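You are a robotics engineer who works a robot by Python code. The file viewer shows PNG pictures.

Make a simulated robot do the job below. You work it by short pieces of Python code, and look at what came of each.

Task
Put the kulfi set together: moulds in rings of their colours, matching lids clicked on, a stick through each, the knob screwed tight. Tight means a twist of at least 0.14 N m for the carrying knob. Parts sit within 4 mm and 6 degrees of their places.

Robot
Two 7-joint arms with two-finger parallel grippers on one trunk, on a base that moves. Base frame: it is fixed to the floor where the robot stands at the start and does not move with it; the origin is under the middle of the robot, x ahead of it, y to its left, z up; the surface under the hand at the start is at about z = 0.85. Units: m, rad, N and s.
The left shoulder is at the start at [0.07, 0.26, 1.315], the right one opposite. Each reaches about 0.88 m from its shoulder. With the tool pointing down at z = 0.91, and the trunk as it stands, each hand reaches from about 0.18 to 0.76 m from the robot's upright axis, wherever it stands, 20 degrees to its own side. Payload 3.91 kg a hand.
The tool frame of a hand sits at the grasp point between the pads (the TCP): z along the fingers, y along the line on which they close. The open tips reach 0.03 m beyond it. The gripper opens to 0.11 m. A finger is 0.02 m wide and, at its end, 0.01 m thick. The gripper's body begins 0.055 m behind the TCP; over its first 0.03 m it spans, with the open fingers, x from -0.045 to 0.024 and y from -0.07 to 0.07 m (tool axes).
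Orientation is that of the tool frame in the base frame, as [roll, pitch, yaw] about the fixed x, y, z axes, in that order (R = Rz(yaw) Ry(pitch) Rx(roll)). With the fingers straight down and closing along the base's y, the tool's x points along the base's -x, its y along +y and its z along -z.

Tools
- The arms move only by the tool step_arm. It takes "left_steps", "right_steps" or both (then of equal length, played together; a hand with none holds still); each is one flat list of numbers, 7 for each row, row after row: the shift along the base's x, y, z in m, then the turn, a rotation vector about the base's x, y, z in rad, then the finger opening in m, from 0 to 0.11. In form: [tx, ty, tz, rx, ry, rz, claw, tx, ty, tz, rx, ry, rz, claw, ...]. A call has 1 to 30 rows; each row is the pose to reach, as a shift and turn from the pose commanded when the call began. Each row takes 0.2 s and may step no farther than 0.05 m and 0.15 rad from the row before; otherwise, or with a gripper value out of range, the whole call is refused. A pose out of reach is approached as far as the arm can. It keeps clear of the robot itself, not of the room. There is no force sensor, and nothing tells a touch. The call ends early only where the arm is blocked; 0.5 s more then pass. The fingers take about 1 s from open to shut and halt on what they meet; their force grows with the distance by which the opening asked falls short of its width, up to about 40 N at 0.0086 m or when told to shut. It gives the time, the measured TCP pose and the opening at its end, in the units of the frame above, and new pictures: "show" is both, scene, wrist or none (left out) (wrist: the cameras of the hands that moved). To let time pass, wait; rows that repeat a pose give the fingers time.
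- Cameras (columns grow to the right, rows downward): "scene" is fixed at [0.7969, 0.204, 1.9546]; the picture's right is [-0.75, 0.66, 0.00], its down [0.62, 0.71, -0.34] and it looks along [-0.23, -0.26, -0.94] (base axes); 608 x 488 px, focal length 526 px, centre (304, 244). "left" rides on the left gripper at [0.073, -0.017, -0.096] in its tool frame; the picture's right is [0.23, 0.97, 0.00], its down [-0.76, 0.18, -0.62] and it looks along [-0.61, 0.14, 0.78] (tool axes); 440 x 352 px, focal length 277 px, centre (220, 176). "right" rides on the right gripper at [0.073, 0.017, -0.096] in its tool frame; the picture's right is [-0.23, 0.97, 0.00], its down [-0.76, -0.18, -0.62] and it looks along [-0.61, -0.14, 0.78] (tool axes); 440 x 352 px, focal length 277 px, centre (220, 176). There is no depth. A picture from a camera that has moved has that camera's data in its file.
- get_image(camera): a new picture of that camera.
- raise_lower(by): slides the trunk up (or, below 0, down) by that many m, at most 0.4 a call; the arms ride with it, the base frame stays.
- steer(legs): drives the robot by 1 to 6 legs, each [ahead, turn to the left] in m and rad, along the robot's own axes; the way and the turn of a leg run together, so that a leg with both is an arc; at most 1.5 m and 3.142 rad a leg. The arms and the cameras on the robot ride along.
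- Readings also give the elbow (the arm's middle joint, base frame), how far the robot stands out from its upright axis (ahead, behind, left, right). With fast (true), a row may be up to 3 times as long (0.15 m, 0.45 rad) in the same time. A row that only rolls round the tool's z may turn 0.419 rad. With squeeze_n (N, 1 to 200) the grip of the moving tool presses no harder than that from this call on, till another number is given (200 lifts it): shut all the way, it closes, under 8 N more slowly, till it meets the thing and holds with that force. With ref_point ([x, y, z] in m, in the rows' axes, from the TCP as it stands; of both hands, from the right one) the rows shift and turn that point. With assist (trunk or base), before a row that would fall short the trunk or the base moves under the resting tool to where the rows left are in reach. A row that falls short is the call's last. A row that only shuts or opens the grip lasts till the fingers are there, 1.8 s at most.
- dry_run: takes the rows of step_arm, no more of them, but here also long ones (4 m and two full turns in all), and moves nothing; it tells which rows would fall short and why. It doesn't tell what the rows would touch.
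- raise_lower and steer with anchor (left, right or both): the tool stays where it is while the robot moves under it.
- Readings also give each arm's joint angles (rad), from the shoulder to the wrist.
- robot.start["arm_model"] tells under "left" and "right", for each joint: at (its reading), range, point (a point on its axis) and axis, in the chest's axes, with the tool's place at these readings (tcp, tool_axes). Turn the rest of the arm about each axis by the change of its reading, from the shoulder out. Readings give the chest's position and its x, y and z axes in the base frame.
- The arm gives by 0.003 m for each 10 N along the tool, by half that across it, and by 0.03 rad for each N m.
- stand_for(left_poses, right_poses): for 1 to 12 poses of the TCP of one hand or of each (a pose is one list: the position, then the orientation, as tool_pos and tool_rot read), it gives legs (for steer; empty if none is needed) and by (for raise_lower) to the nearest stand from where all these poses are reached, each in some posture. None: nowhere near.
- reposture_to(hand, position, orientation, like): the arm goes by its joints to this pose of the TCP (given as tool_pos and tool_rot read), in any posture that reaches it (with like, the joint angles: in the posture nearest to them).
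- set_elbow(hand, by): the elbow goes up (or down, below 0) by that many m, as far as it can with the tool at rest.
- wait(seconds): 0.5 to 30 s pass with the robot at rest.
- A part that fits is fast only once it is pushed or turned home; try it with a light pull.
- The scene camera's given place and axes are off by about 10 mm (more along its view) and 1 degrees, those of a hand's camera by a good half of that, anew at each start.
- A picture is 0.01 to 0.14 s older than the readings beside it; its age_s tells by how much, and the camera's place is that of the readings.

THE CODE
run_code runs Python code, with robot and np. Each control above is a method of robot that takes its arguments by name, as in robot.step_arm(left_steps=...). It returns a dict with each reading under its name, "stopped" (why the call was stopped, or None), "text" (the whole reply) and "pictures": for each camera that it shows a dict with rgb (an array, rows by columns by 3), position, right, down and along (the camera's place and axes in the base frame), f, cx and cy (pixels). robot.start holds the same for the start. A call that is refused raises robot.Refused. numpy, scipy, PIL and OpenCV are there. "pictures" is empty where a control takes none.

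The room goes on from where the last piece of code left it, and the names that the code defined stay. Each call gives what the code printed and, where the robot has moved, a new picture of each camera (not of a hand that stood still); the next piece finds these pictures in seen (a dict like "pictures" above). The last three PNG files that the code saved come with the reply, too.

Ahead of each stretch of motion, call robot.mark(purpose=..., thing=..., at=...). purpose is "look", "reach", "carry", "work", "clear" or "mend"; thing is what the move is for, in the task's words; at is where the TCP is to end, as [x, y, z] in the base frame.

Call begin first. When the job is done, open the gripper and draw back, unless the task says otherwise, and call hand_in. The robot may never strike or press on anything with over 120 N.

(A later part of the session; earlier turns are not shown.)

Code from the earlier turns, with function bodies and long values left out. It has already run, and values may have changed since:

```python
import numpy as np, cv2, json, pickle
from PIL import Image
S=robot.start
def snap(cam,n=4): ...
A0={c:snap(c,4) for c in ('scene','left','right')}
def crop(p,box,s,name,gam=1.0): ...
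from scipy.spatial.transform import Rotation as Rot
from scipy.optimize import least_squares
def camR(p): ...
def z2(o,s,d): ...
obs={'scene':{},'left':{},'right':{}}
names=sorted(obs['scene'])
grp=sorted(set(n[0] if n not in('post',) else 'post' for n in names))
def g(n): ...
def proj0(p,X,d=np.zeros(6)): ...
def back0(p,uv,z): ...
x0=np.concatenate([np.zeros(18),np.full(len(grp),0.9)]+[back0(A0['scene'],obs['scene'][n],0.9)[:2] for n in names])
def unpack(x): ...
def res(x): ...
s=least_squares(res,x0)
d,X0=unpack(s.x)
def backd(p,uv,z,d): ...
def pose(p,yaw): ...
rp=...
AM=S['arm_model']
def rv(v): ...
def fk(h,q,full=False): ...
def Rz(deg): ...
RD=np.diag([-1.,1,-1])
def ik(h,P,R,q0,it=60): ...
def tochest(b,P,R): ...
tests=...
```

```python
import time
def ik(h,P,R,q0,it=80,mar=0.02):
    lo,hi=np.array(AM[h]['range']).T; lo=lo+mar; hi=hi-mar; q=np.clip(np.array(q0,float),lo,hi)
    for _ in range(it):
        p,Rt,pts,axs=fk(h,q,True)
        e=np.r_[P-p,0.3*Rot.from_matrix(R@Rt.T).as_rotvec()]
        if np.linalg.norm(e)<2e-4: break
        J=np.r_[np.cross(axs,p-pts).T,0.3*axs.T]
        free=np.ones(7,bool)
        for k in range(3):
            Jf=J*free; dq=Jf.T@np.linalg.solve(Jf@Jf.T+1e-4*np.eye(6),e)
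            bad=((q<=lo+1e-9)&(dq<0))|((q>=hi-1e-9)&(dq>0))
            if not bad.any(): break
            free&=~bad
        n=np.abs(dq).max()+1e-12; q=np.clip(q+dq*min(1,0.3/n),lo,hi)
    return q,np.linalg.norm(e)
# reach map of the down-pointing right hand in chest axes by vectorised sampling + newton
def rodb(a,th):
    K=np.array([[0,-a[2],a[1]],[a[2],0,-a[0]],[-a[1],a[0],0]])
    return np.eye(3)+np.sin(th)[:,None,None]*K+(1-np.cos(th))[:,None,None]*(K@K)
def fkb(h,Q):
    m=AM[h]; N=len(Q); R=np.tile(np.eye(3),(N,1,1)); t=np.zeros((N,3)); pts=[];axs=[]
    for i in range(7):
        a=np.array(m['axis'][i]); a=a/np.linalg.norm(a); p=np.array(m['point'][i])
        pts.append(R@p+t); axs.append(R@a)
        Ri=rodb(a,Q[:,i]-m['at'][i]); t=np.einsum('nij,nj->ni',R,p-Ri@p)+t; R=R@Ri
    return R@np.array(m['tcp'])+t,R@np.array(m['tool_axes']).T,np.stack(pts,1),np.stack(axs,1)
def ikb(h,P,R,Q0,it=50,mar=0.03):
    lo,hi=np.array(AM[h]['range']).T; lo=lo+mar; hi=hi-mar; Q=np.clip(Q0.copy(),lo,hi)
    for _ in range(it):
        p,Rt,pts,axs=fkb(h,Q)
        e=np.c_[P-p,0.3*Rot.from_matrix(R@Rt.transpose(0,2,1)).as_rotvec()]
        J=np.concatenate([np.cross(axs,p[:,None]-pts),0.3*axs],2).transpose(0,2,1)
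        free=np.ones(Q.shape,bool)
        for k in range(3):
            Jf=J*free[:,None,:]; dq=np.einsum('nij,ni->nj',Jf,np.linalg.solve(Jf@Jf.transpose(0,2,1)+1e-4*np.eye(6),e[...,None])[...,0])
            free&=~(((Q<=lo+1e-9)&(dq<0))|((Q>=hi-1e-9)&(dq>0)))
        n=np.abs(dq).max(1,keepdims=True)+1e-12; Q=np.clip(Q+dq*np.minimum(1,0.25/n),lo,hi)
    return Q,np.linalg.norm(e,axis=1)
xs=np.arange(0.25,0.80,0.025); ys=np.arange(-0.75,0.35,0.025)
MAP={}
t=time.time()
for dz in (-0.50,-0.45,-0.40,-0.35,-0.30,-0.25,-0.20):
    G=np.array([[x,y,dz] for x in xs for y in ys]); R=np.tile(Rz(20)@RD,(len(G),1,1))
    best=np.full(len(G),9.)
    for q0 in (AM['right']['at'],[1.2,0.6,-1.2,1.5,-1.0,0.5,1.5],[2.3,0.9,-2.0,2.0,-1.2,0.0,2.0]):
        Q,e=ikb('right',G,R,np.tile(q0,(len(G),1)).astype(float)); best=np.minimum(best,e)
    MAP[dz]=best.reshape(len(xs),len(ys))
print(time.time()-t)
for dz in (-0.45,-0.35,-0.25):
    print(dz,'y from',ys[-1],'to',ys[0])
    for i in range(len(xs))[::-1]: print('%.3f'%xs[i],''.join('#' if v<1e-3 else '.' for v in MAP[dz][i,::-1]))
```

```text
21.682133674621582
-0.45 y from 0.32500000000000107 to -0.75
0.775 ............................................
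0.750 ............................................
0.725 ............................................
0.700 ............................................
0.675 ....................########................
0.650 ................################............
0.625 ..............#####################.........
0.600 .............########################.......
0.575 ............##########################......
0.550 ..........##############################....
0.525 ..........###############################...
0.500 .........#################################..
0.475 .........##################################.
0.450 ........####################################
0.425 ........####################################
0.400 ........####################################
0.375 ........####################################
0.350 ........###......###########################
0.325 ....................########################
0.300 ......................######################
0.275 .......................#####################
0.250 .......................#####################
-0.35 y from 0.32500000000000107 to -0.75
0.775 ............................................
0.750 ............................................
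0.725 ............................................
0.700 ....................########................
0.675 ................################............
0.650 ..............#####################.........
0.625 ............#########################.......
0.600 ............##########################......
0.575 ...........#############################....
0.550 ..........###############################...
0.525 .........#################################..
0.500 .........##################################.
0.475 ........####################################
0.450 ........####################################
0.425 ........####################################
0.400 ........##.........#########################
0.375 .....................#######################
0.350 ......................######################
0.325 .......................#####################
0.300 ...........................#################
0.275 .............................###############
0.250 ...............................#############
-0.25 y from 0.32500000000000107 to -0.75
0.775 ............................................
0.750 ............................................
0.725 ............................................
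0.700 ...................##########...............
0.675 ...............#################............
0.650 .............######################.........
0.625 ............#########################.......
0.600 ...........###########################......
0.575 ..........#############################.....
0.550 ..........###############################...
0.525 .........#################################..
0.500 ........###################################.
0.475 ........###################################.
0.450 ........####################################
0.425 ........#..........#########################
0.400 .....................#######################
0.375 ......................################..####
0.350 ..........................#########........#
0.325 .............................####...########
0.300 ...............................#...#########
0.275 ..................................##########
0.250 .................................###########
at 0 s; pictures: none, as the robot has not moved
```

```python
from scipy import ndimage as ndi
xs=np.arange(-0.05,0.76,0.02); ys=np.arange(-0.93,0.21,0.02)
DZ=np.array([-0.56,-0.50,-0.44,-0.38,-0.32,-0.26,-0.2])
t=time.time(); VOL=[]
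for dz in DZ:
    G=np.array([[x,y,dz] for x in xs for y in ys]); 
    rr=np.linalg.norm(G-[0.07,-0.26,-0.19],axis=1); idx=np.where((rr<0.72)&(rr>0.2))[0]
    best=np.full(len(G),9.)
    for q0 in (AM['right']['at'],[0.9,0.6,-0.8,1.5,-0.8,0.5,1.5],[0.5,0.9,-0.5,1.8,-0.5,0.0,1.0]):
        ii=idx[best[idx]>1e-3]
        Q,e=ikb('right',G[ii],np.tile(Rz(10)@RD,(len(ii),1,1)),np.tile(q0,(len(ii),1)).astype(float),it=35); best[ii]=np.minimum(best[ii],e)
    VOL.append(best.reshape(len(xs),len(ys))<1e-3)
VOL=np.array(VOL); print(time.time()-t)
SD=np.array([(ndi.distance_transform_edt(v)-ndi.distance_transform_edt(~v))*0.02 for v in VOL]); SD=SD-np.sign(SD)*0.01
from scipy.interpolate import RegularGridInterpolator as RGI
sdf=RGI((DZ,xs,ys),SD,bounds_error=False,fill_value=-0.2)
T={}
for n in names:
    p=X0[n]
    if n[0]=='M': T[n]=[p[0],p[1],0.95]; T[n+'^']=[p[0],p[1],1.0]
    if n[0]=='L': T[n]=[p[0],p[1],0.90]; T[n+'^']=[p[0],p[1],1.02]
    if n[0]=='S': T[n]=[p[0],p[1],0.975]; T[n+'^']=[p[0],p[1],1.03]
    if n[0]=='R': T[n]=[p[0],p[1],0.96]; T[n+'^']=[p[0],p[1],1.11]
    if n=='K': T[n]=[p[0],p[1],0.96]
TP=np.array(list(T.values())); out=[]
for bx in np.arange(0.0,0.25,0.01):
  for by in np.arange(-0.25,0.15,0.01):
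    if bx>0.514-0.14*by-0.31: continue
    for hd in range(0,80,5):
      for tz in (1.32,1.37,1.42):
        q=(TP-[bx,by,tz])@Rz(hd); m=sdf(q[:,[2,0,1]]); out.append((m.min(),bx,by,hd,tz,list(T)[m.argmin()]))
out.sort(reverse=True)
for o in out[:12]: print(np.round(o[:5],3),o[5])
for hd in range(0,80,5): print([ (np.round(o[:5],3),o[5]) for o in out if o[3]==hd][0])
for k in (1,3,4):
    print(DZ[k],'y from',ys[-1],'to',ys[0])
    for i in range(len(xs))[::-2]: print('%5.2f'%xs[i],''.join('#' if v else '.' for v in VOL[k][i,::-1]))
```

```text
20.627934455871582
[ 0.046  0.13  -0.14  65.     1.42 ] Rb^
[ 0.043  0.13  -0.13  65.     1.42 ] S5^
[ 0.041  0.13  -0.12  60.     1.42 ] Lb
[ 0.04  0.14 -0.12 60.    1.42] S4^
[ 0.04  0.14 -0.15 65.    1.42] S4^
[ 0.04  0.14 -0.09 55.    1.42] Lb
[ 0.04  0.13 -0.17 70.    1.42] Rb
[ 0.04  0.13 -0.11 60.    1.42] Lb
[ 0.039  0.13  -0.12  65.     1.42 ] S5^
[ 0.039  0.14  -0.1   55.     1.42 ] Rb
[ 0.039  0.14  -0.13  60.     1.42 ] Rb^
[ 0.039  0.12  -0.14  65.     1.42 ] Lb
(array([-0.077,  0.18 ,  0.14 ,  0.   ,  1.32 ]), 'Lb^')
(array([-0.059,  0.17 ,  0.11 ,  5.   ,  1.32 ]), 'Ro^')
(array([-0.045,  0.16 ,  0.09 , 10.   ,  1.32 ]), 'Ro^')
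(array([-0.036,  0.15 ,  0.07 , 15.   ,  1.37 ]), 'Lb')
(array([-0.026,  0.15 ,  0.04 , 20.   ,  1.37 ]), 'Lb')
(array([-0.012,  0.15 ,  0.01 , 25.   ,  1.37 ]), 'Rb')
(array([ 0.006,  0.13 ,  0.   , 30.   ,  1.32 ]), 'Ro^')
(array([ 0.013,  0.13 , -0.03 , 35.   ,  1.32 ]), 'Rb^')
(array([ 0.022,  0.15 , -0.05 , 40.   ,  1.42 ]), 'Ro^')
(array([ 0.034,  0.13 , -0.06 , 45.   ,  1.37 ]), 'Ro^')
(array([ 0.035,  0.15 , -0.08 , 50.   ,  1.42 ]), 'Ro^')
(array([ 0.04,  0.14, -0.09, 55.  ,  1.42]), 'Lb')
(array([ 0.041,  0.13 , -0.12 , 60.   ,  1.42 ]), 'Lb')
(array([ 0.046,  0.13 , -0.14 , 65.   ,  1.42 ]), 'Rb^')
(array([ 0.04,  0.13, -0.17, 70.  ,  1.42]), 'Rb')
(array([ 0.024,  0.12 , -0.22 , 75.   ,  1.37 ]), 'Rb^')
-0.5 y from 0.21000000000000096 to -0.93
 0.75 ..........................................................
 0.71 ..........................................................
 0.67 ................################..........................
 0.63 ...........##########################.....................
 0.59 ........#################################.................
 0.55 .......####################################...............
 0.51 ......#######################################.............
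 0.47 .....##########################################...........
 0.43 .....############################################.........
 0.39 ....##############################################........
 0.35 ....#####......#####################################......
 0.31 ...................#################################......
 0.27 ......................###############################.....
 0.23 .......................###############################....
 0.19 ........................##############################....
 0.15 ##################.......##############################...
 0.11 #######################..##############################...
 0.07 #######################################################...
 0.03 #######################################################...
-0.01 #######################################################...
-0.05 .#####################################################....
-0.38 y from 0.21000000000000096 to -0.93
 0.75 ..........................................................
 0.71 ...............##################.........................
 0.67 ..........############################....................
 0.63 ..........################################................
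 0.59 ........##################################................
 0.55 .......######################################.............
 0.51 .....##########################################...........
 0.47 .....############################################.........
 0.43 ....##...........##################################.......
 0.39 .....................###############################......
 0.35 ........................##############################....
 0.31 .........................##############################...
 0.27 .............................###########################..
 0.23 ................................########################..
 0.19 .................................########################.
 0.15 ..................................#######################.
 0.11 ...................................######################.
 0.07 ...................................######################.
 0.03 ...................................#####################..
-0.01 ..................................#####################...
-0.05 .................................#####################....
-0.32 y from 0.21000000000000096 to -0.93
 0.75 ..........................................................
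 0.71 .............##........##.................................
 0.67 .............######################.......................
 0.63 ..........##############################..................
 0.59 ........###################################...............
 0.55 ......#######################################.............
 0.51 .....##########################################...........
 0.47 ....######....###################################.........
 0.43 ....................###############################.......
 0.39 .......................#############################......
 0.35 .........................############################.....
 0.31 .............................#########################....
 0.27 .................................######################...
 0.23 ..................................#######################.
 0.19 ...................................######################.
 0.15 ....................................######################
 0.11 .....................................#####################
 0.07 .....................................#####################
 0.03 .....................................####################.
-0.01 ....................................#####################.
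-0.05 ...................................#####################..
at 0 s; pictures: none, as the robot has not moved
```

```python
crop(A0['scene'],(430,240,608,488),5,'a.png',0.8)
crop(A0['left'],(300,0,440,280),4,'b.png',0.5)
for uv in [(572,280),(483,400),(608,300),(520,420)]: print('track',backd(A0['scene'],uv,0.0,d['scene']))
for uv in [(521,433),(515,444),(545,467),(485,488),(608,465)]: print('end',backd(A0['scene'],uv,0.853,d['scene']),backd(A0['scene'],uv,0.0,d['scene']))
for uv in [(440,75),(383,172),(440,140),(395,200),(340,247)]: print('left',backd(A0['left'],uv,0.853,d['left']))
for uv in [(115,90),(160,120),(187,95),(168,20)]: print('chair',backd(A0['scene'],uv,0.45,d['scene']))
```

```text
track [-0.3727  0.4594  0.    ]
track [ 0.2197  0.5454 -0.    ]
track [-0.4175  0.6004  0.    ]
track [0.1687 0.6772 0.    ]
end [0.4589 0.4871 0.853 ] [0.1985 0.7087 0.    ]
end [0.4833 0.4932 0.853 ] [ 0.2418  0.7196 -0.    ]
end [0.4697 0.5593 0.853 ] [0.2177 0.8368 0.    ]
end [0.5865 0.5095 0.853 ] [ 0.4247  0.7485 -0.    ]
end [0.3726 0.6364 0.853 ] [0.0456 0.9734 0.    ]
left [0.588  0.5076 0.853 ]
left [0.7816 0.5336 0.853 ]
left [0.6906 0.5922 0.853 ]
left [0.8446 0.6047 0.853 ]
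left [1.0238 0.569  0.853 ]
chair [ 0.5718 -1.0336  0.45  ]
chair [ 0.5225 -0.8398  0.45  ]
chair [ 0.3965 -0.8624  0.45  ]
chair [ 0.2629 -1.1631  0.45  ]
at 0 s; pictures: a.png, b.png
```

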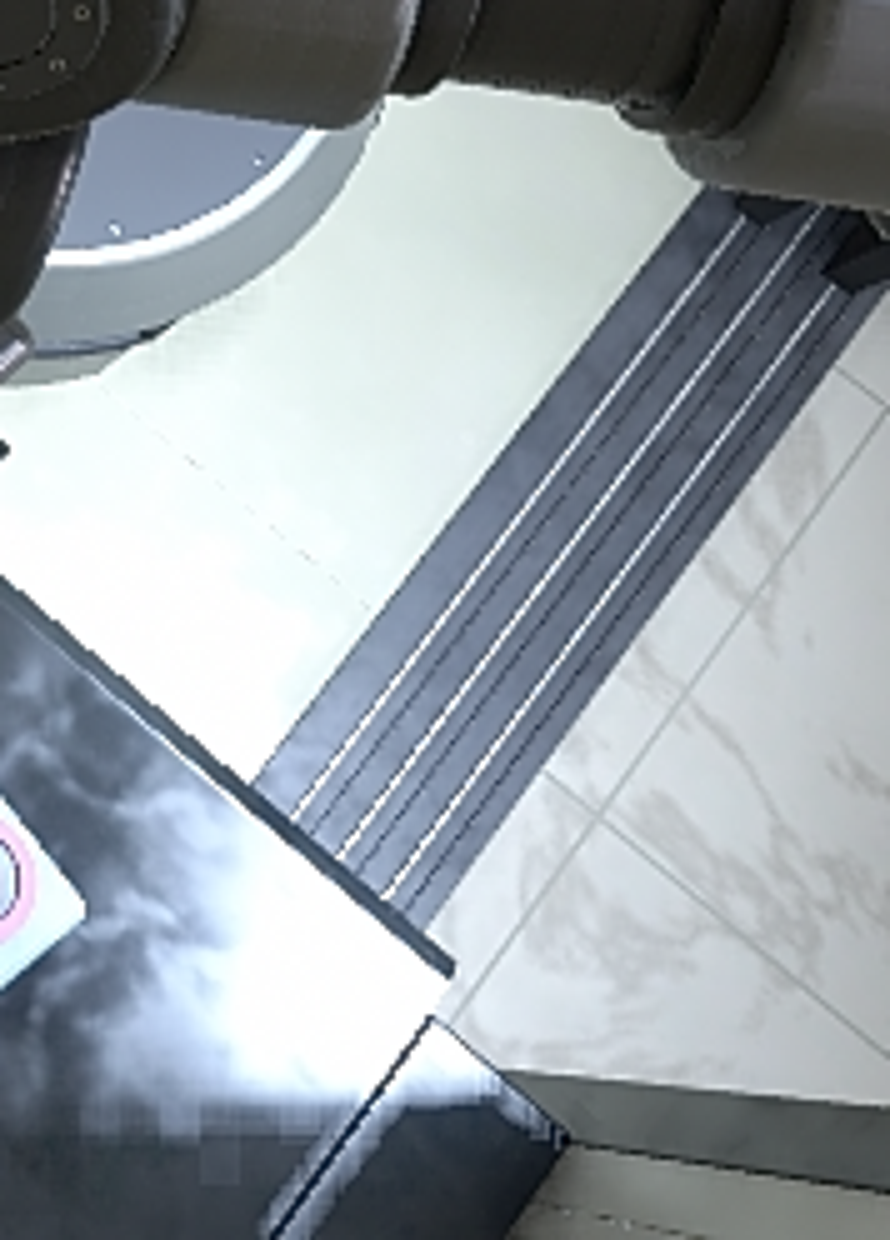

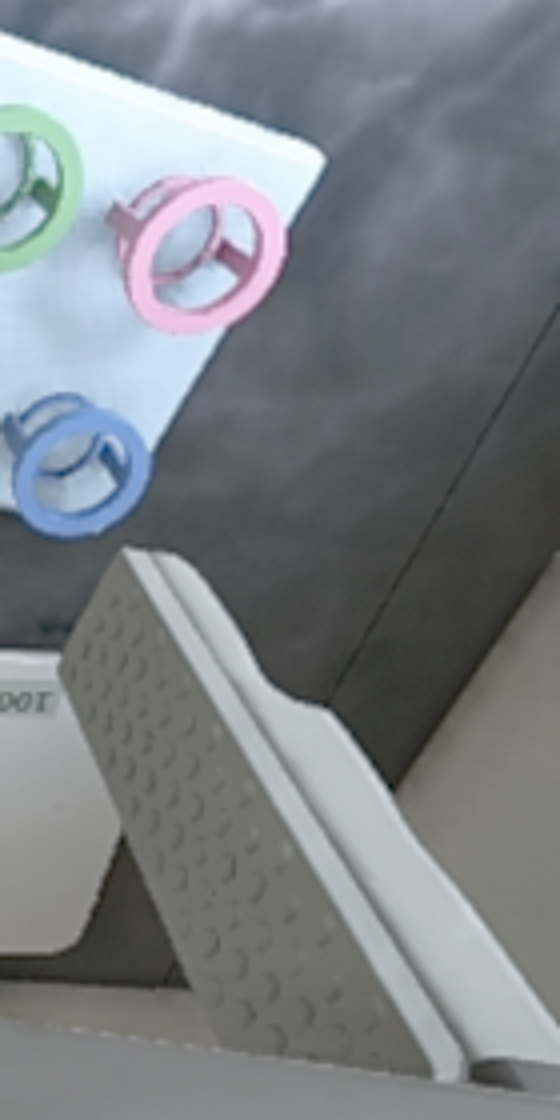

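```python
def Ry(deg): return rv([0,np.radians(deg),0])
def toolR(yaw,lean=0): return Rz(yaw)@Ry(-lean)@RD   # lean>0: fingers point forward along yaw
print(toolR(0,20)[:,2])
def follow(h,b,q,P0,R0,P1,R1,n=12):
    w=Rot.from_matrix(R1@R0.T).as_rotvec(); worst=0
    for s in np.linspace(0,1,n)[1:]:
        q,e=ik(h,*tochest(b,P0+(P1-P0)*s,rv(w*s)@R0),q); worst=max(worst,e)
    return q,worst
for b in [(0.145,-0.06,47,1.415),(0.14,-0.09,54,1.415),(0.13,-0.12,60,1.415)]:
    print(b)
    q=np.array(AM['right']['at']); p,R=fk('right',q); p=Rz(b[2])@p+[b[0],b[1],b[3]]; R=Rz(b[2])@R
    seq=[('Mo',0.95,55),('Ro',1.04,50),('Ro',0.96,50),('Rb',1.04,50),('Rb',0.96,50),('Mg',1.02,55),('Mg',0.95,55),('Lb',1.0,20),('Lb',0.9,20),('Lg',0.9,20),('Lp',0.9,30),('Lp',1.02,30),('Ro',1.11,50),('Rp',1.11,50),('Rb',1.11,50),('Mo',1.08,50),('S6',1.03,45),('S4',1.03,45),('S1',1.03,45),('K',0.96,45)]
    for n,z,y in seq:
        P1=np.r_[X0[n][:2],z]; R1=toolR(y); q,w=follow('right',b,q,p,R,P1,R1); p,R=P1,R1
        el=Rz(b[2])@fk('right',q,True)[2][3]+[b[0],b[1],b[3]]
        print(' ',n,z,y,'%.0f'%(w*1e3),np.round(q,2),np.round(el,2))
    q=np.array(AM['left']['at']); p,R=fk('left',q); p=Rz(b[2])@p+[b[0],b[1],b[3]]; R=Rz(b[2])@R
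    for P1,R1 in [(np.array([0.41,0.35,1.06]),toolR(-35,25)),(np.array([0.54,0.30,0.90]),toolR(0,45))]:
        q,w=follow('left',b,q,p,R,P1,R1); p,R=P1,R1
        el=Rz(b[2])@fk('left',q,True)[2][3]+[b[0],b[1],b[3]]
        print('  left %.0f'%(w*1e3),np.round(q,2),np.round(el,2))
```

```text
[ 0.342   0.     -0.9397]
(0.145, -0.06, 47, 1.415)
  Mo 0.95 55 0 [ 1.44  0.83 -2.15  1.47 -0.9  -0.03  2.09] [ 0.76 -0.17  1.36]
  Ro 1.04 50 0 [ 1.55  0.36 -1.95  1.8  -1.2  -0.11  2.94] [0.71 0.01 1.39]
  Ro 0.96 50 0 [ 1.4   0.33 -2.01  1.63 -1.08 -0.19  2.82] [0.7  0.01 1.34]
  Rb 1.04 50 0 [ 1.53  0.01 -2.08  0.81 -1.15  0.31  2.4 ] [0.62 0.11 1.38]
  Rb 0.96 50 0 [ 1.36 -0.11 -2.23  0.51 -1.03  0.41  2.33] [0.58 0.12 1.32]
  Mg 1.02 55 0 [ 1.63  1.52 -2.16  1.42 -1.05  0.08  1.35] [ 0.69 -0.41  1.4 ]
  Mg 0.95 55 0 [ 1.41  1.39 -2.26  1.31 -0.74  0.16  1.44] [ 0.71 -0.37  1.38]
  Lb 1.0 20 0 [ 1.45  1.42 -2.21  0.99 -0.89  0.37  1.75] [ 0.71 -0.38  1.39]
  Lb 0.9 20 0 [ 0.99  1.2  -2.19  0.73 -0.47  0.57  2.  ] [ 0.72 -0.33  1.31]
  Lg 0.9 20 0 [ 0.9   1.62 -2.26  1.67 -0.21 -0.07  2.03] [ 0.66 -0.45  1.4 ]
  Lp 0.9 30 0 [ 1.18  1.   -2.01  1.82 -0.85 -0.38  2.6 ] [ 0.74 -0.24  1.32]
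  Lp 1.02 30 0 [ 1.45  1.12 -1.96  2.11 -1.17 -0.29  2.81] [ 0.75 -0.27  1.38]
  Ro 1.11 50 8 [ 1.56  0.41 -1.7   1.87 -1.45 -0.05  2.98] [ 0.72 -0.01  1.41]
  Rp 1.11 50 0 [ 1.59  0.04 -1.78  1.12 -1.39  0.11  2.61] [0.63 0.1  1.42]
  Rb 1.11 50 0 [ 1.6   0.06 -1.88  0.86 -1.35  0.22  2.34] [0.64 0.1  1.42]
  Mo 1.08 50 0 [ 1.58  0.97 -1.85  1.67 -1.3  -0.02  2.22] [ 0.76 -0.21  1.41]
  S6 1.03 45 0 [ 1.41  0.94 -1.9   2.29 -1.28 -0.37  2.92] [ 0.76 -0.2   1.37]
  S4 1.03 45 0 [ 1.37  1.37 -1.92  2.33 -1.18 -0.4   2.49] [ 0.72 -0.36  1.38]
  S1 1.03 45 0 [ 1.34  1.91 -1.96  2.09 -0.99 -0.22  1.71] [ 0.58 -0.51  1.43]
  K 0.96 45 0 [ 1.31  1.67 -2.2   1.45 -0.69  0.12  1.43] [ 0.65 -0.46  1.4 ]
  left 0 [ 1.55  0.47 -1.99  1.89 -0.73 -0.12  1.48] [0.13 0.52 1.4 ]
  left 0 [ 1.01  0.2  -1.95  1.39 -0.09 -0.54  1.46] [0.18 0.43 1.21]
(0.14, -0.09, 54, 1.415)
  Mo 0.95 55 0 [ 1.44  0.95 -2.16  1.51 -0.88 -0.04  2.12] [ 0.77 -0.17  1.37]
  Ro 1.04 50 0 [ 1.55  0.47 -1.97  1.81 -1.18 -0.11  2.97] [0.71 0.01 1.4 ]
  Ro 0.96 50 0 [ 1.4   0.43 -2.02  1.65 -1.06 -0.19  2.85] [0.7  0.02 1.34]
  Rb 1.04 50 0 [ 1.54  0.13 -2.09  0.86 -1.14  0.3   2.44] [0.63 0.11 1.39]
  Rb 0.96 50 0 [ 1.37  0.03 -2.19  0.59 -1.02  0.38  2.37] [0.6  0.12 1.32]
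  Mg 1.02 55 0 [ 1.65  1.67 -2.15  1.46 -1.07  0.05  1.36] [ 0.69 -0.42  1.4 ]
  Mg 0.95 55 0 [ 1.48  1.51 -2.37  1.36 -0.69  0.16  1.48] [ 0.72 -0.37  1.39]
  Lb 1.0 20 0 [ 1.54  1.56 -2.32  1.05 -0.86  0.35  1.79] [ 0.71 -0.39  1.39]
  Lb 0.9 20 0 [ 0.99  1.31 -2.38  0.86 -0.22  0.56  2.24] [ 0.73 -0.33  1.33]
  Lg 0.9 20 0 [ 1.01  1.65 -2.52  1.69 -0.06 -0.08  2.1 ] [ 0.68 -0.43  1.4 ]
  Lp 0.9 30 0 [ 1.27  1.05 -2.21  1.86 -0.72 -0.36  2.68] [ 0.76 -0.21  1.34]
  Lp 1.02 30 0 [ 1.59  1.2  -2.17  2.14 -1.07 -0.29  2.86] [ 0.76 -0.26  1.4 ]
  Ro 1.11 50 13 [ 1.55  0.52 -1.69  1.87 -1.45 -0.05  2.98] [ 0.72 -0.    1.41]
  Rp 1.11 50 0 [ 1.59  0.15 -1.77  1.14 -1.4   0.1   2.63] [0.64 0.1  1.41]
  Rb 1.11 50 0 [ 1.6   0.18 -1.86  0.9  -1.36  0.2   2.37] [0.65 0.1  1.42]
  Mo 1.08 50 0 [ 1.58  1.09 -1.84  1.71 -1.31 -0.03  2.25] [ 0.77 -0.21  1.41]
  S6 1.03 45 0 [ 1.4   1.03 -1.89  2.31 -1.27 -0.38  2.96] [ 0.77 -0.2   1.37]
  S4 1.03 45 0 [ 1.34  1.48 -1.93  2.36 -1.15 -0.42  2.52] [ 0.73 -0.36  1.39]
  S1 1.03 45 0 [ 1.3   2.02 -2.    2.12 -0.92 -0.23  1.73] [ 0.6  -0.5   1.44]
  K 0.96 45 0 [ 1.36  1.79 -2.29  1.49 -0.65  0.11  1.46] [ 0.66 -0.46  1.41]
  left 0 [ 1.58  0.32 -2.02  1.68 -0.7   0.05  1.37] [0.11 0.47 1.4 ]
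  left 0 [ 1.04  0.06 -1.96  1.19 -0.15 -0.37  1.45] [0.16 0.38 1.21]
(0.13, -0.12, 60, 1.415)
  Mo 0.95 55 0 [ 1.44  1.04 -2.17  1.5  -0.86 -0.02  2.13] [ 0.77 -0.16  1.37]
  Ro 1.04 50 0 [ 1.56  0.56 -1.98  1.8  -1.17 -0.1   2.96] [0.71 0.01 1.4 ]
  Ro 0.96 50 0 [ 1.41  0.52 -2.03  1.64 -1.04 -0.18  2.85] [0.7  0.02 1.35]
  Rb 1.04 50 0 [ 1.54  0.22 -2.11  0.83 -1.13  0.33  2.44] [0.63 0.11 1.39]
  Rb 0.96 50 0 [ 1.37  0.11 -2.21  0.56 -1.01  0.42  2.38] [0.59 0.12 1.32]
  Mg 1.02 55 0 [ 1.59  1.76 -2.1   1.46 -1.06  0.05  1.37] [ 0.69 -0.42  1.4 ]
  Mg 0.95 55 0 [ 1.51  1.6  -2.42  1.36 -0.67  0.17  1.5 ] [ 0.72 -0.37  1.39]
  Lb 1.0 20 0 [ 1.57  1.66 -2.35  1.05 -0.86  0.35  1.8 ] [ 0.71 -0.39  1.39]
  Lb 0.9 20 0 [ 0.9   1.35 -2.49  0.87  0.    0.57  2.44] [ 0.74 -0.32  1.33]
  Lg 0.9 20 0 [ 0.86  1.63 -2.55  1.7   0.11 -0.08  2.21] [ 0.71 -0.4   1.4 ]
  Lp 0.9 30 0 [ 1.22  1.14 -2.14  1.85 -0.72 -0.36  2.68] [ 0.76 -0.21  1.34]
  Lp 1.02 30 0 [ 1.52  1.31 -2.07  2.13 -1.1  -0.29  2.85] [ 0.76 -0.26  1.39]
  Ro 1.11 50 12 [ 1.56  0.62 -1.69  1.86 -1.45 -0.04  2.98] [ 0.72 -0.    1.41]
  Rp 1.11 50 0 [ 1.58  0.25 -1.77  1.11 -1.4   0.1   2.62] [0.63 0.1  1.41]
  Rb 1.11 50 0 [ 1.6   0.27 -1.87  0.86 -1.36  0.21  2.35] [0.64 0.1  1.42]
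  Mo 1.08 50 0 [ 1.57  1.19 -1.83  1.7  -1.31 -0.03  2.25] [ 0.77 -0.21  1.41]
  S6 1.03 45 0 [ 1.39  1.13 -1.89  2.3  -1.25 -0.37  2.96] [ 0.77 -0.19  1.37]
  S4 1.03 45 0 [ 1.33  1.56 -1.93  2.36 -1.12 -0.42  2.53] [ 0.73 -0.35  1.4 ]
  S1 1.03 45 0 [ 1.28  2.09 -2.04  2.13 -0.87 -0.23  1.75] [ 0.61 -0.5   1.45]
  K 0.96 45 0 [ 1.41  1.88 -2.35  1.5  -0.64  0.11  1.48] [ 0.66 -0.46  1.41]
  left 0 [ 1.59  0.15 -2.06  1.44 -0.67  0.22  1.28] [0.1  0.41 1.41]
  left 0 [ 1.05 -0.1  -1.97  0.92 -0.19 -0.16  1.42] [0.16 0.31 1.22]
at 0 s; pictures: none, as the robot has not moved
```

```python
for b in [(0.15,-0.05,44,1.38),(0.15,-0.06,47,1.395),(0.155,-0.06,47,1.415)]:
    print(b)
    q=np.array(AM['right']['at']); p,R=fk('right',q); p=Rz(b[2])@p+[b[0],b[1],b[3]]; R=Rz(b[2])@R
    seq=[('Mo',0.95,105),('Ro',1.05,132),('Ro',0.96,132),('Rb',1.05,132),('Rb',0.96,132),('Mg',1.02,105),('Mg',0.95,105),('Lb',1.0,100),('Lb',0.9,100),('Lg',0.9,100),('Lp',0.9,100),('Lp',1.02,100),('Ro',1.11,132),('Rp',1.11,132),('Rb',1.11,132),('Mo',1.08,120),('S6',1.03,105),('S5',1.03,105),('S4',1.03,105),('S3',1.03,105),('S1',1.03,105),('K',0.96,105)]
    for n,z,y in seq:
        P1=np.r_[X0[n][:2],z]; R1=toolR(y); q,w=follow('right',b,q,p,R,P1,R1); p,R=P1,R1
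        print(' ',n,z,y,'%.0f'%(w*1e3),np.round(q,2))
def tri(ps,uvs,ds):
    A=np.zeros((3,3)); bb=np.zeros(3)
    for p,uv,dd in zip(ps,uvs,ds):
        R=camR(p)@rv(dd[3:]); v=R@np.array([(uv[0]-p['cx'])/p['f'],(uv[1]-p['cy'])/p['f'],1]); v/=np.linalg.norm(v); M=np.eye(3)-np.outer(v,v); A+=M; bb+=M@(p['position']+dd[:3])
    return np.linalg.solve(A,bb)
print('box corner',tri([A0['scene'],A0['left']],[(243,430),(173,215)],[d['scene'],d['left']]))
print('box foot',[backd(A0['left'],uv,0.853,d['left']) for uv in [(187,173),(242,175)]])
print('chopstick ends',[backd(A0['left'],(283,239),z,d['left']) for z in (1.0,1.05,1.1)])
```

```text
(0.15, -0.05, 44, 1.38)
  Mo 0.95 105 0 [ 1.57  0.79 -2.23  1.55 -0.91  0.01  1.27]
  Ro 1.05 132 0 [ 1.72  0.29 -2.05  1.87 -1.11  0.01  1.58]
  Ro 0.96 132 0 [ 1.54  0.25 -2.13  1.72 -1.01 -0.11  1.48]
  Rb 1.05 132 0 [ 1.66 -0.04 -2.2   0.93 -1.09  0.43  1.08]
  Rb 0.96 132 0 [ 1.47 -0.11 -2.29  0.72 -0.98  0.44  1.04]
  Mg 1.02 105 0 [ 1.92  1.49 -2.34  1.46 -1.16  0.07  0.48]
  Mg 0.95 105 0 [ 1.68  1.38 -2.43  1.38 -0.83  0.15  0.56]
  Lb 1.0 100 0 [ 1.77  1.39 -2.45  1.04 -0.97  0.36  0.34]
  Lb 0.9 100 0 [ 1.27  1.23 -2.4   0.87 -0.53  0.52  0.59]
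  Lg 0.9 100 0 [ 1.4   1.77 -2.42  1.74 -0.56 -0.11  0.49]
  Lp 0.9 100 0 [ 1.44  0.92 -2.29  1.92 -0.79 -0.33  1.49]
  Lp 1.02 100 0 [ 1.76  1.02 -2.26  2.17 -1.07 -0.21  1.66]
  Ro 1.11 132 0 [ 1.86  0.3  -2.03  1.93 -1.13  0.13  1.63]
  Rp 1.11 132 0 [ 1.8  -0.05 -2.09  1.24 -1.13  0.39  1.35]
  Rb 1.11 132 0 [ 1.79 -0.03 -2.22  1.02 -1.1   0.52  1.13]
  Mo 1.08 120 0 [ 1.91  0.84 -2.3   1.74 -1.07  0.15  1.1 ]
  S6 1.03 105 0 [ 1.76  0.8  -2.28  2.35 -1.05 -0.29  1.93]
  S5 1.03 105 0 [ 1.8   1.03 -2.34  2.4  -1.07 -0.32  1.74]
  S4 1.03 105 0 [ 1.87  1.28 -2.39  2.4  -1.13 -0.32  1.52]
  S3 1.03 105 0 [ 1.97  1.57 -2.38  2.36 -1.28 -0.28  1.25]
  S1 1.03 105 0 [ 1.86  1.97 -2.06  2.13 -1.45 -0.21  0.68]
  K 0.96 105 0 [ 1.92  1.77 -2.42  1.47 -1.07 -0.02  0.23]
(0.15, -0.06, 47, 1.395)
  Mo 0.95 105 0 [ 1.54  0.83 -2.24  1.55 -0.88 -0.01  1.28]
  Ro 1.05 132 0 [ 1.69  0.33 -2.07  1.87 -1.1  -0.02  1.59]
  Ro 0.96 132 0 [ 1.51  0.29 -2.14  1.71 -0.99 -0.13  1.48]
  Rb 1.05 132 0 [ 1.63  0.02 -2.19  0.95 -1.08  0.4   1.1 ]
  Rb 0.96 132 0 [ 1.45 -0.06 -2.29  0.73 -0.97  0.42  1.05]
  Mg 1.02 105 0 [ 1.89  1.56 -2.33  1.47 -1.14  0.05  0.48]
  Mg 0.95 105 0 [ 1.65  1.42 -2.46  1.38 -0.77  0.15  0.58]
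  Lb 1.0 100 0 [ 1.75  1.45 -2.46  1.06 -0.93  0.35  0.36]
  Lb 0.9 100 0 [ 1.2   1.26 -2.43  0.88 -0.42  0.53  0.68]
  Lg 0.9 100 0 [ 1.31  1.74 -2.49  1.73 -0.4  -0.1   0.54]
  Lp 0.9 100 0 [ 1.4   0.95 -2.31  1.9  -0.75 -0.35  1.48]
  Lp 1.02 100 0 [ 1.72  1.06 -2.28  2.17 -1.04 -0.25  1.66]
  Ro 1.11 132 0 [ 1.83  0.34 -2.05  1.94 -1.12  0.09  1.65]
  Rp 1.11 132 0 [ 1.78 -0.   -2.1   1.25 -1.12  0.36  1.37]
  Rb 1.11 132 0 [ 1.77  0.03 -2.22  1.05 -1.09  0.48  1.16]
  Mo 1.08 120 0 [ 1.89  0.89 -2.31  1.76 -1.06  0.11  1.11]
  S6 1.03 105 0 [ 1.72  0.84 -2.3   2.34 -1.03 -0.34  1.93]
  S5 1.03 105 0 [ 1.76  1.07 -2.36  2.39 -1.05 -0.37  1.74]
  S4 1.03 105 0 [ 1.83  1.33 -2.41  2.39 -1.1  -0.37  1.5 ]
  S3 1.03 105 0 [ 1.91  1.63 -2.38  2.35 -1.24 -0.33  1.23]
  S1 1.03 105 0 [ 1.9   2.05 -2.11  2.13 -1.44 -0.25  0.66]
  K 0.96 105 0 [ 2.04  1.87 -2.46  1.45 -1.11 -0.08  0.18]
(0.155, -0.06, 47, 1.415)
  Mo 0.95 105 0 [ 1.49  0.82 -2.24  1.52 -0.84 -0.02  1.28]
  Ro 1.05 132 0 [ 1.65  0.31 -2.09  1.85 -1.08 -0.06  1.59]
  Ro 0.96 132 0 [ 1.47  0.27 -2.16  1.67 -0.97 -0.15  1.47]
  Rb 1.05 132 0 [ 1.6   0.01 -2.2   0.94 -1.05  0.38  1.11]
  Rb 0.96 132 0 [ 1.4  -0.09 -2.31  0.67 -0.94  0.43  1.05]
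  Mg 1.02 105 0 [ 1.8   1.54 -2.33  1.47 -1.04  0.06  0.5 ]
  Mg 0.95 105 0 [ 1.55  1.39 -2.45  1.37 -0.68  0.15  0.61]
  Lb 1.0 100 0 [ 1.65  1.44 -2.46  1.07 -0.84  0.36  0.42]
  Lb 0.9 100 0 [ 1.1   1.23 -2.4   0.85 -0.35  0.54  0.73]
  Lg 0.9 100 0 [ 1.15  1.64 -2.5   1.69 -0.22 -0.09  0.61]
  Lp 0.9 100 0 [ 1.32  0.94 -2.26  1.86 -0.73 -0.37  1.46]
  Lp 1.02 100 0 [ 1.63  1.06 -2.23  2.15 -1.03 -0.29  1.64]
  Ro 1.11 132 0 [ 1.76  0.34 -2.02  1.93 -1.15  0.04  1.64]
  Rp 1.11 132 0 [ 1.72 -0.   -2.07  1.23 -1.14  0.3   1.35]
  Rb 1.11 132 0 [ 1.71  0.04 -2.17  1.03 -1.11  0.42  1.14]
  Mo 1.08 120 0 [ 1.81  0.9  -2.25  1.75 -1.07  0.06  1.11]
  S6 1.03 105 0 [ 1.63  0.84 -2.26  2.31 -1.04 -0.38  1.92]
  S5 1.03 105 0 [ 1.65  1.07 -2.31  2.36 -1.04 -0.42  1.72]
  S4 1.03 105 0 [ 1.69  1.32 -2.34  2.36 -1.06 -0.43  1.48]
  S3 1.03 105 0 [ 1.75  1.59 -2.33  2.32 -1.12 -0.39  1.2 ]
  S1 1.03 105 0 [ 1.74  2.   -2.15  2.11 -1.24 -0.27  0.64]
  K 0.96 105 0 [ 1.87  1.78 -2.53  1.46 -0.89  0.01  0.27]
box corner [0.8675 0.1362 0.9802]
box foot [array([0.8763, 0.1483, 0.853 ]), array([0.8553, 0.2586, 0.853 ])]
chopstick ends [array([0.8609, 0.3227, 1.    ]), array([0.8041, 0.2913, 1.05  ]), array([0.7473, 0.2599, 1.1   ])]
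at 0 s; pictures: none, as the robot has not moved
```

```python
ST={'last':S}; CMD={}; OPEN={'left':0.11,'right':0.11}
def rpy2R(r): return Rot.from_euler('xyz',r).as_matrix()
def meas(h,r=None):
    r=r or ST['last']; return np.array(r[h+'_tool_pos'],float),rpy2R(r[h+'_tool_rot'])
def sync(r):
    ST['last']=r
    for h in ('left','right'): CMD[h]=meas(h,r)
sync(S)
def path_rows(h,wps,vmax=0.045,wmax=0.135,acc=0.016,vend=None,blend=0.03):
    # wps: list of (pos,R,opening[,speed]) ; corner-rounded path, eased speed
    P0_,R0_=CMD[h]; pts=[(P0_,R0_,OPEN[h],vmax)]
    for w in wps:
        pts.append((np.array(w[0],float),pts[-1][1] if w[1] is None else w[1],pts[-1][2] if w[2] is None else w[2],w[3] if len(w)>3 else vmax))
    V=np.array([np.r_[p[0]-P0_,Rot.from_matrix(p[1]@R0_.T).as_rotvec(),p[2],p[3]] for p in pts]); V[0,7]=V[1,7]
    def L(a,b): return max(np.linalg.norm(a[:3]-b[:3]),np.linalg.norm(a[3:6]-b[3:6])*vmax/wmax,1e-6)
    dense=[V[0]]
    def line(a,b,sp):
        n=max(2,int(L(a,b)/0.0005))
        for s in np.linspace(0,1,n+1)[1:]: v=a+(b-a)*s; v[7]=sp; dense.append(v)
    cur=V[0]
    for i in range(1,len(V)):
        if i<len(V)-1:
            l0,l1=L(V[i-1],V[i]),L(V[i],V[i+1]); bl=min(blend,0.45*l0,0.45*l1)
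            a=V[i]+(V[i-1]-V[i])*bl/l0; b=V[i]+(V[i+1]-V[i])*bl/l1
            line(cur,a,V[i,7])
            for s in np.linspace(0,1,max(4,int(2*bl/0.0005)))[1:]:
                v=(1-s)**2*a+2*s*(1-s)*V[i]+s*s*b; v[7]=V[i,7] if s<0.5 else V[i+1,7]; dense.append(v)
            cur=b
        else: line(cur,V[i],V[i,7])
    D=np.array(dense); ds=np.array([L(a,b) for a,b in zip(D[:-1],D[1:])]); v=D[:,7].copy(); v[0]=min(v[0],0.006); v[-1]=min(v[-1],0.004)
    for i in range(1,len(v)): v[i]=min(v[i],np.sqrt(v[i-1]**2+2*acc*ds[i-1]))
    for i in range(len(v)-2,-1,-1): v[i]=min(v[i],np.sqrt(v[i+1]**2+2*acc*ds[i]))
    tt=np.r_[0,np.cumsum(ds/((v[1:]+v[:-1])/2))]; n=int(np.ceil(tt[-1]-1e-6))
    ts=np.linspace(0,tt[-1],n+1)[1:]
    return np.stack([np.interp(ts,tt,D[:,k]) for k in range(7)],1)
def run_rows(h,rows,**kw):
    rows=np.array(rows,float); rows[:,6]=np.clip(rows[:,6],0,0.11); P0_,R0_=CMD[h]; off=np.zeros(3); Ro=np.eye(3)
    for i in range(0,len(rows),30):
        ch=rows[i:i+30].copy()
        last=ch[-1].copy()
        ch[:,:3]-=off; ch[:,3:6]=Rot.from_matrix(rv(ch[:,3:6])@Ro.T).as_rotvec()
        r=robot.step_arm(**{h+'_steps':[float(x) for x in ch.ravel()]},**kw); ST['last']=r
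        off=last[:3]; Ro=rv(last[3:6]); CMD[h]=(P0_+off,Ro@R0_); OPEN[h]=float(last[6])
        if r['stopped']:
            print('STOPPED',r['stopped']); print(r['text']); CMD[h]=meas(h,r); raise RuntimeError('stopped')
    p,R=meas(h,r)
    print(h,'t=%.1f'%r['time'],'pos',p,'err mm',np.round((p-CMD[h][0])*1e3,1),'rot err deg',np.round(np.degrees(Rot.from_matrix(R@CMD[h][1].T).as_rotvec()),2),'open %.4f'%r[h+'_opening'],'rows',len(rows))
    return r
def move(h,wps,kw={},**k): return run_rows(h,path_rows(h,wps,**k),**kw)
def dry(h,wps,**k):
    rows=path_rows(h,wps,**k); r=robot.dry_run(**{h+'_steps':[float(x) for x in rows[:30].ravel()]}); print(len(rows),'rows;',r['text']); return r
B=(0.15,-0.06,47,1.395)
PL=np.array([0.42,0.32,1.075]); RL=toolR(-29,35)
pc,Rc=tochest(B,PL,RL); q,e=ik('left',pc,Rc,AM['left']['at']); print(pc,q,e,Rz(B[2])@fk('left',q,True)[2][3]+[B[0],B[1],B[3]])
camL=dict(position=PL+RL@[0.073,-0.017,-0.096],right=RL@[0.23,0.97,0],down=RL@[-0.76,0.18,-0.62],along=RL@[-0.61,0.14,0.78],f=277.2,cx=220,cy=176)
for n in ('Ro','Rg','Rp','Rv','Ry','Rb'): print(n,proj0(camL,[X0[n],X0[n]+[0,0,0.05],X0[n]+[0,0,0.1]]).round(0).tolist())
dry('left',[(pc+[0,0,1.3155],Rc,0.11)])
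```

```text
[ 0.4621  0.0617 -0.32  ] [ 1.4911  0.5559 -1.8652  2.0464 -0.6727 -0.2565  1.5654] 4.717057899934653e-06 [0.1083 0.5327 1.3593]
Ro [[178.0, 95.0], [171.0, 129.0], [164.0, 166.0]]
Rg [[233.0, 92.0], [228.0, 128.0], [222.0, 168.0]]
Rp [[295.0, 90.0], [293.0, 128.0], [290.0, 171.0]]
Rv [[199.0, 125.0], [194.0, 154.0], [188.0, 185.0]]
Ry [[245.0, 125.0], [241.0, 156.0], [237.0, 189.0]]
Rb [[295.0, 124.0], [293.0, 157.0], [291.0, 192.0]]
13 rows; every row is in reach
at 0 s; pictures: scene
```

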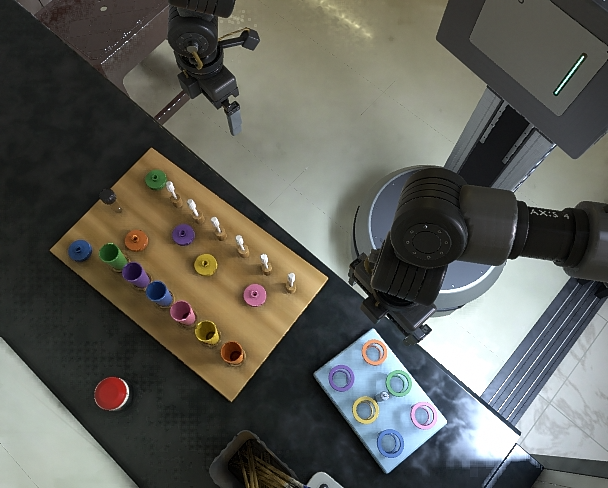

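```python
robot.mark(purpose='reach',thing='kulfi moulds (stand at the counter, left hand drawn in beside the tray)',at=[0.736,0.13,1.245])
r=robot.raise_lower(by=0.08); sync(r); print(r['chest position'])
cz=r['chest position'][2]
move('left',[(pc+[0,0,cz],Rc,0.11)])
r=robot.steer(legs=[[0,-0.3805],[0.1616,0],[0,1.2008]]); sync(r); print(r['text'])
```

```text
[0.0006, -0.0003, 1.3952]
left t=4.5 pos [0.4606 0.0617 1.0758] err mm [-1.5  0.   0.6] rot err deg [ 0.18 -0.03  0.16] open 0.1101 rows 13
time: 10.3
left_tool_pos: [0.417, 0.3204, 1.0753]
left_tool_rot: [3.14, 0.609, 2.652]
left_opening: 0.1101
left_joint angles: [1.562, 0.532, -1.972, 2.056, -0.59, -0.255, 1.595]
left_elbow: [0.1115, 0.5293, 1.3778]
right_tool_pos: [0.7634, 0.1348, 1.2449]
right_tool_rot: [3.141, -0.001, -2.311]
right_opening: 0.11
right_joint angles: [2.016, 0.641, -1.95, 1.599, -1.461, 0.351, 2.48]
right_elbow: [0.7386, -0.1058, 1.5251]
trunk travel left (down, up): [-0.905, 0.035]
robot x, y, heading: [0.1509, -0.0627, 0.831]
stands out: [0.611, 0.284, 0.501, 0.545]
chest position: [0.1524, -0.0614, 1.3951]
chest axes: [[0.6744, 0.7384, -0.0001], [-0.7384, 0.6744, 0.0007], [0.0006, -0.0004, 1.0]]
at 10 s; pictures: scene, right, left
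```

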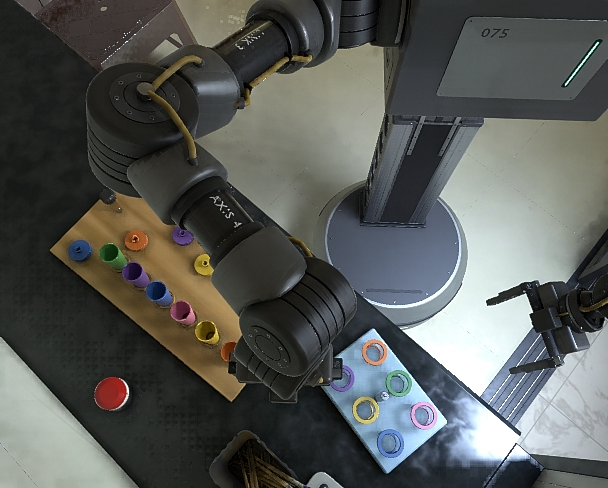

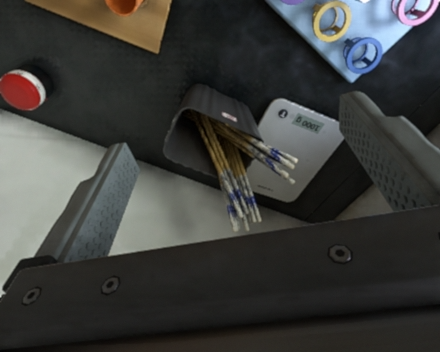

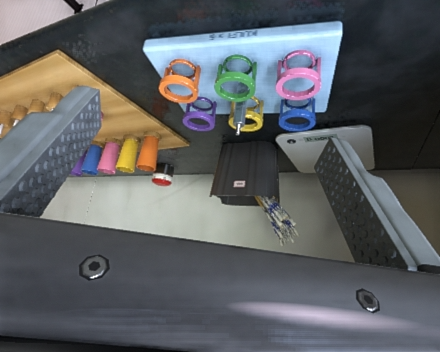

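```python
VIEWS={}
def grab(tag,cams,n=3,quiet=False):
    out=[]
    for c in cams:
        ps=[robot.get_image(camera=c)['pictures'][c] for _ in range(n)]
        p=dict(ps[-1]); p['rgb']=np.mean([q['rgb'].astype(np.float32) for q in ps],0); p['cam']=c
        if c!='scene':
            p['tool']=meas(c); p['cmd']=CMD[c]; p['open']=ST['last'][c+'_opening']; p['q']=np.array(ST['last'][c+'_joint angles']); p['chest']=(np.array(ST['last']['chest position']),np.array(ST['last']['chest axes']).T)
            P_,R_=p['tool']
            if not quiet: print(tag,c,'cam in tool',R_.T@(p['position']-P_),R_.T@p['along'],R_.T@p['right'])
        VIEWS[tag+c[0]]=p; out.append(p)
    return out
for c in A0:
    p=A0[c]; p['cam']=c
    if c!='scene':
        p['tool']=meas(c,S); P_,R_=p['tool']; p['open']=0.11; print(c,R_.T@(p['position']-P_),R_.T@p['along'],R_.T@p['right'])
    VIEWS['0'+c[0]]=p
grab('1',['scene','left','right'])
def cropf(p,box,s,name,gam=1.0,flip=True):
    crop(p,box,s,name,gam)
    if flip: Image.open(name).rotate(180).save(name)
cropf(VIEWS['1l'],(135,10,355,150),6,'a.png')
cropf(VIEWS['1l'],(0,40,200,200),6,'b.png')
crop(VIEWS['1r'],(80,0,440,240),3.5,'c.png')
```

```text
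left [ 0.072  -0.017  -0.0956] [-0.608   0.1438  0.7807] [ 0.2289  0.9735 -0.001 ]
right [ 0.0713  0.0182 -0.0966] [-0.6079 -0.1428  0.7811] [-0.2271  0.9738  0.0012]
1 left cam in tool [ 0.0724 -0.0151 -0.0953] [-0.606   0.1403  0.783 ] [ 0.2256  0.9742 -0.    ]
1 right cam in tool [ 0.0715  0.0145 -0.0965] [-0.6071 -0.1405  0.7821] [-0.226   0.9742 -0.0005]
at 10 s; pictures: a.png, b.png, c.png
```

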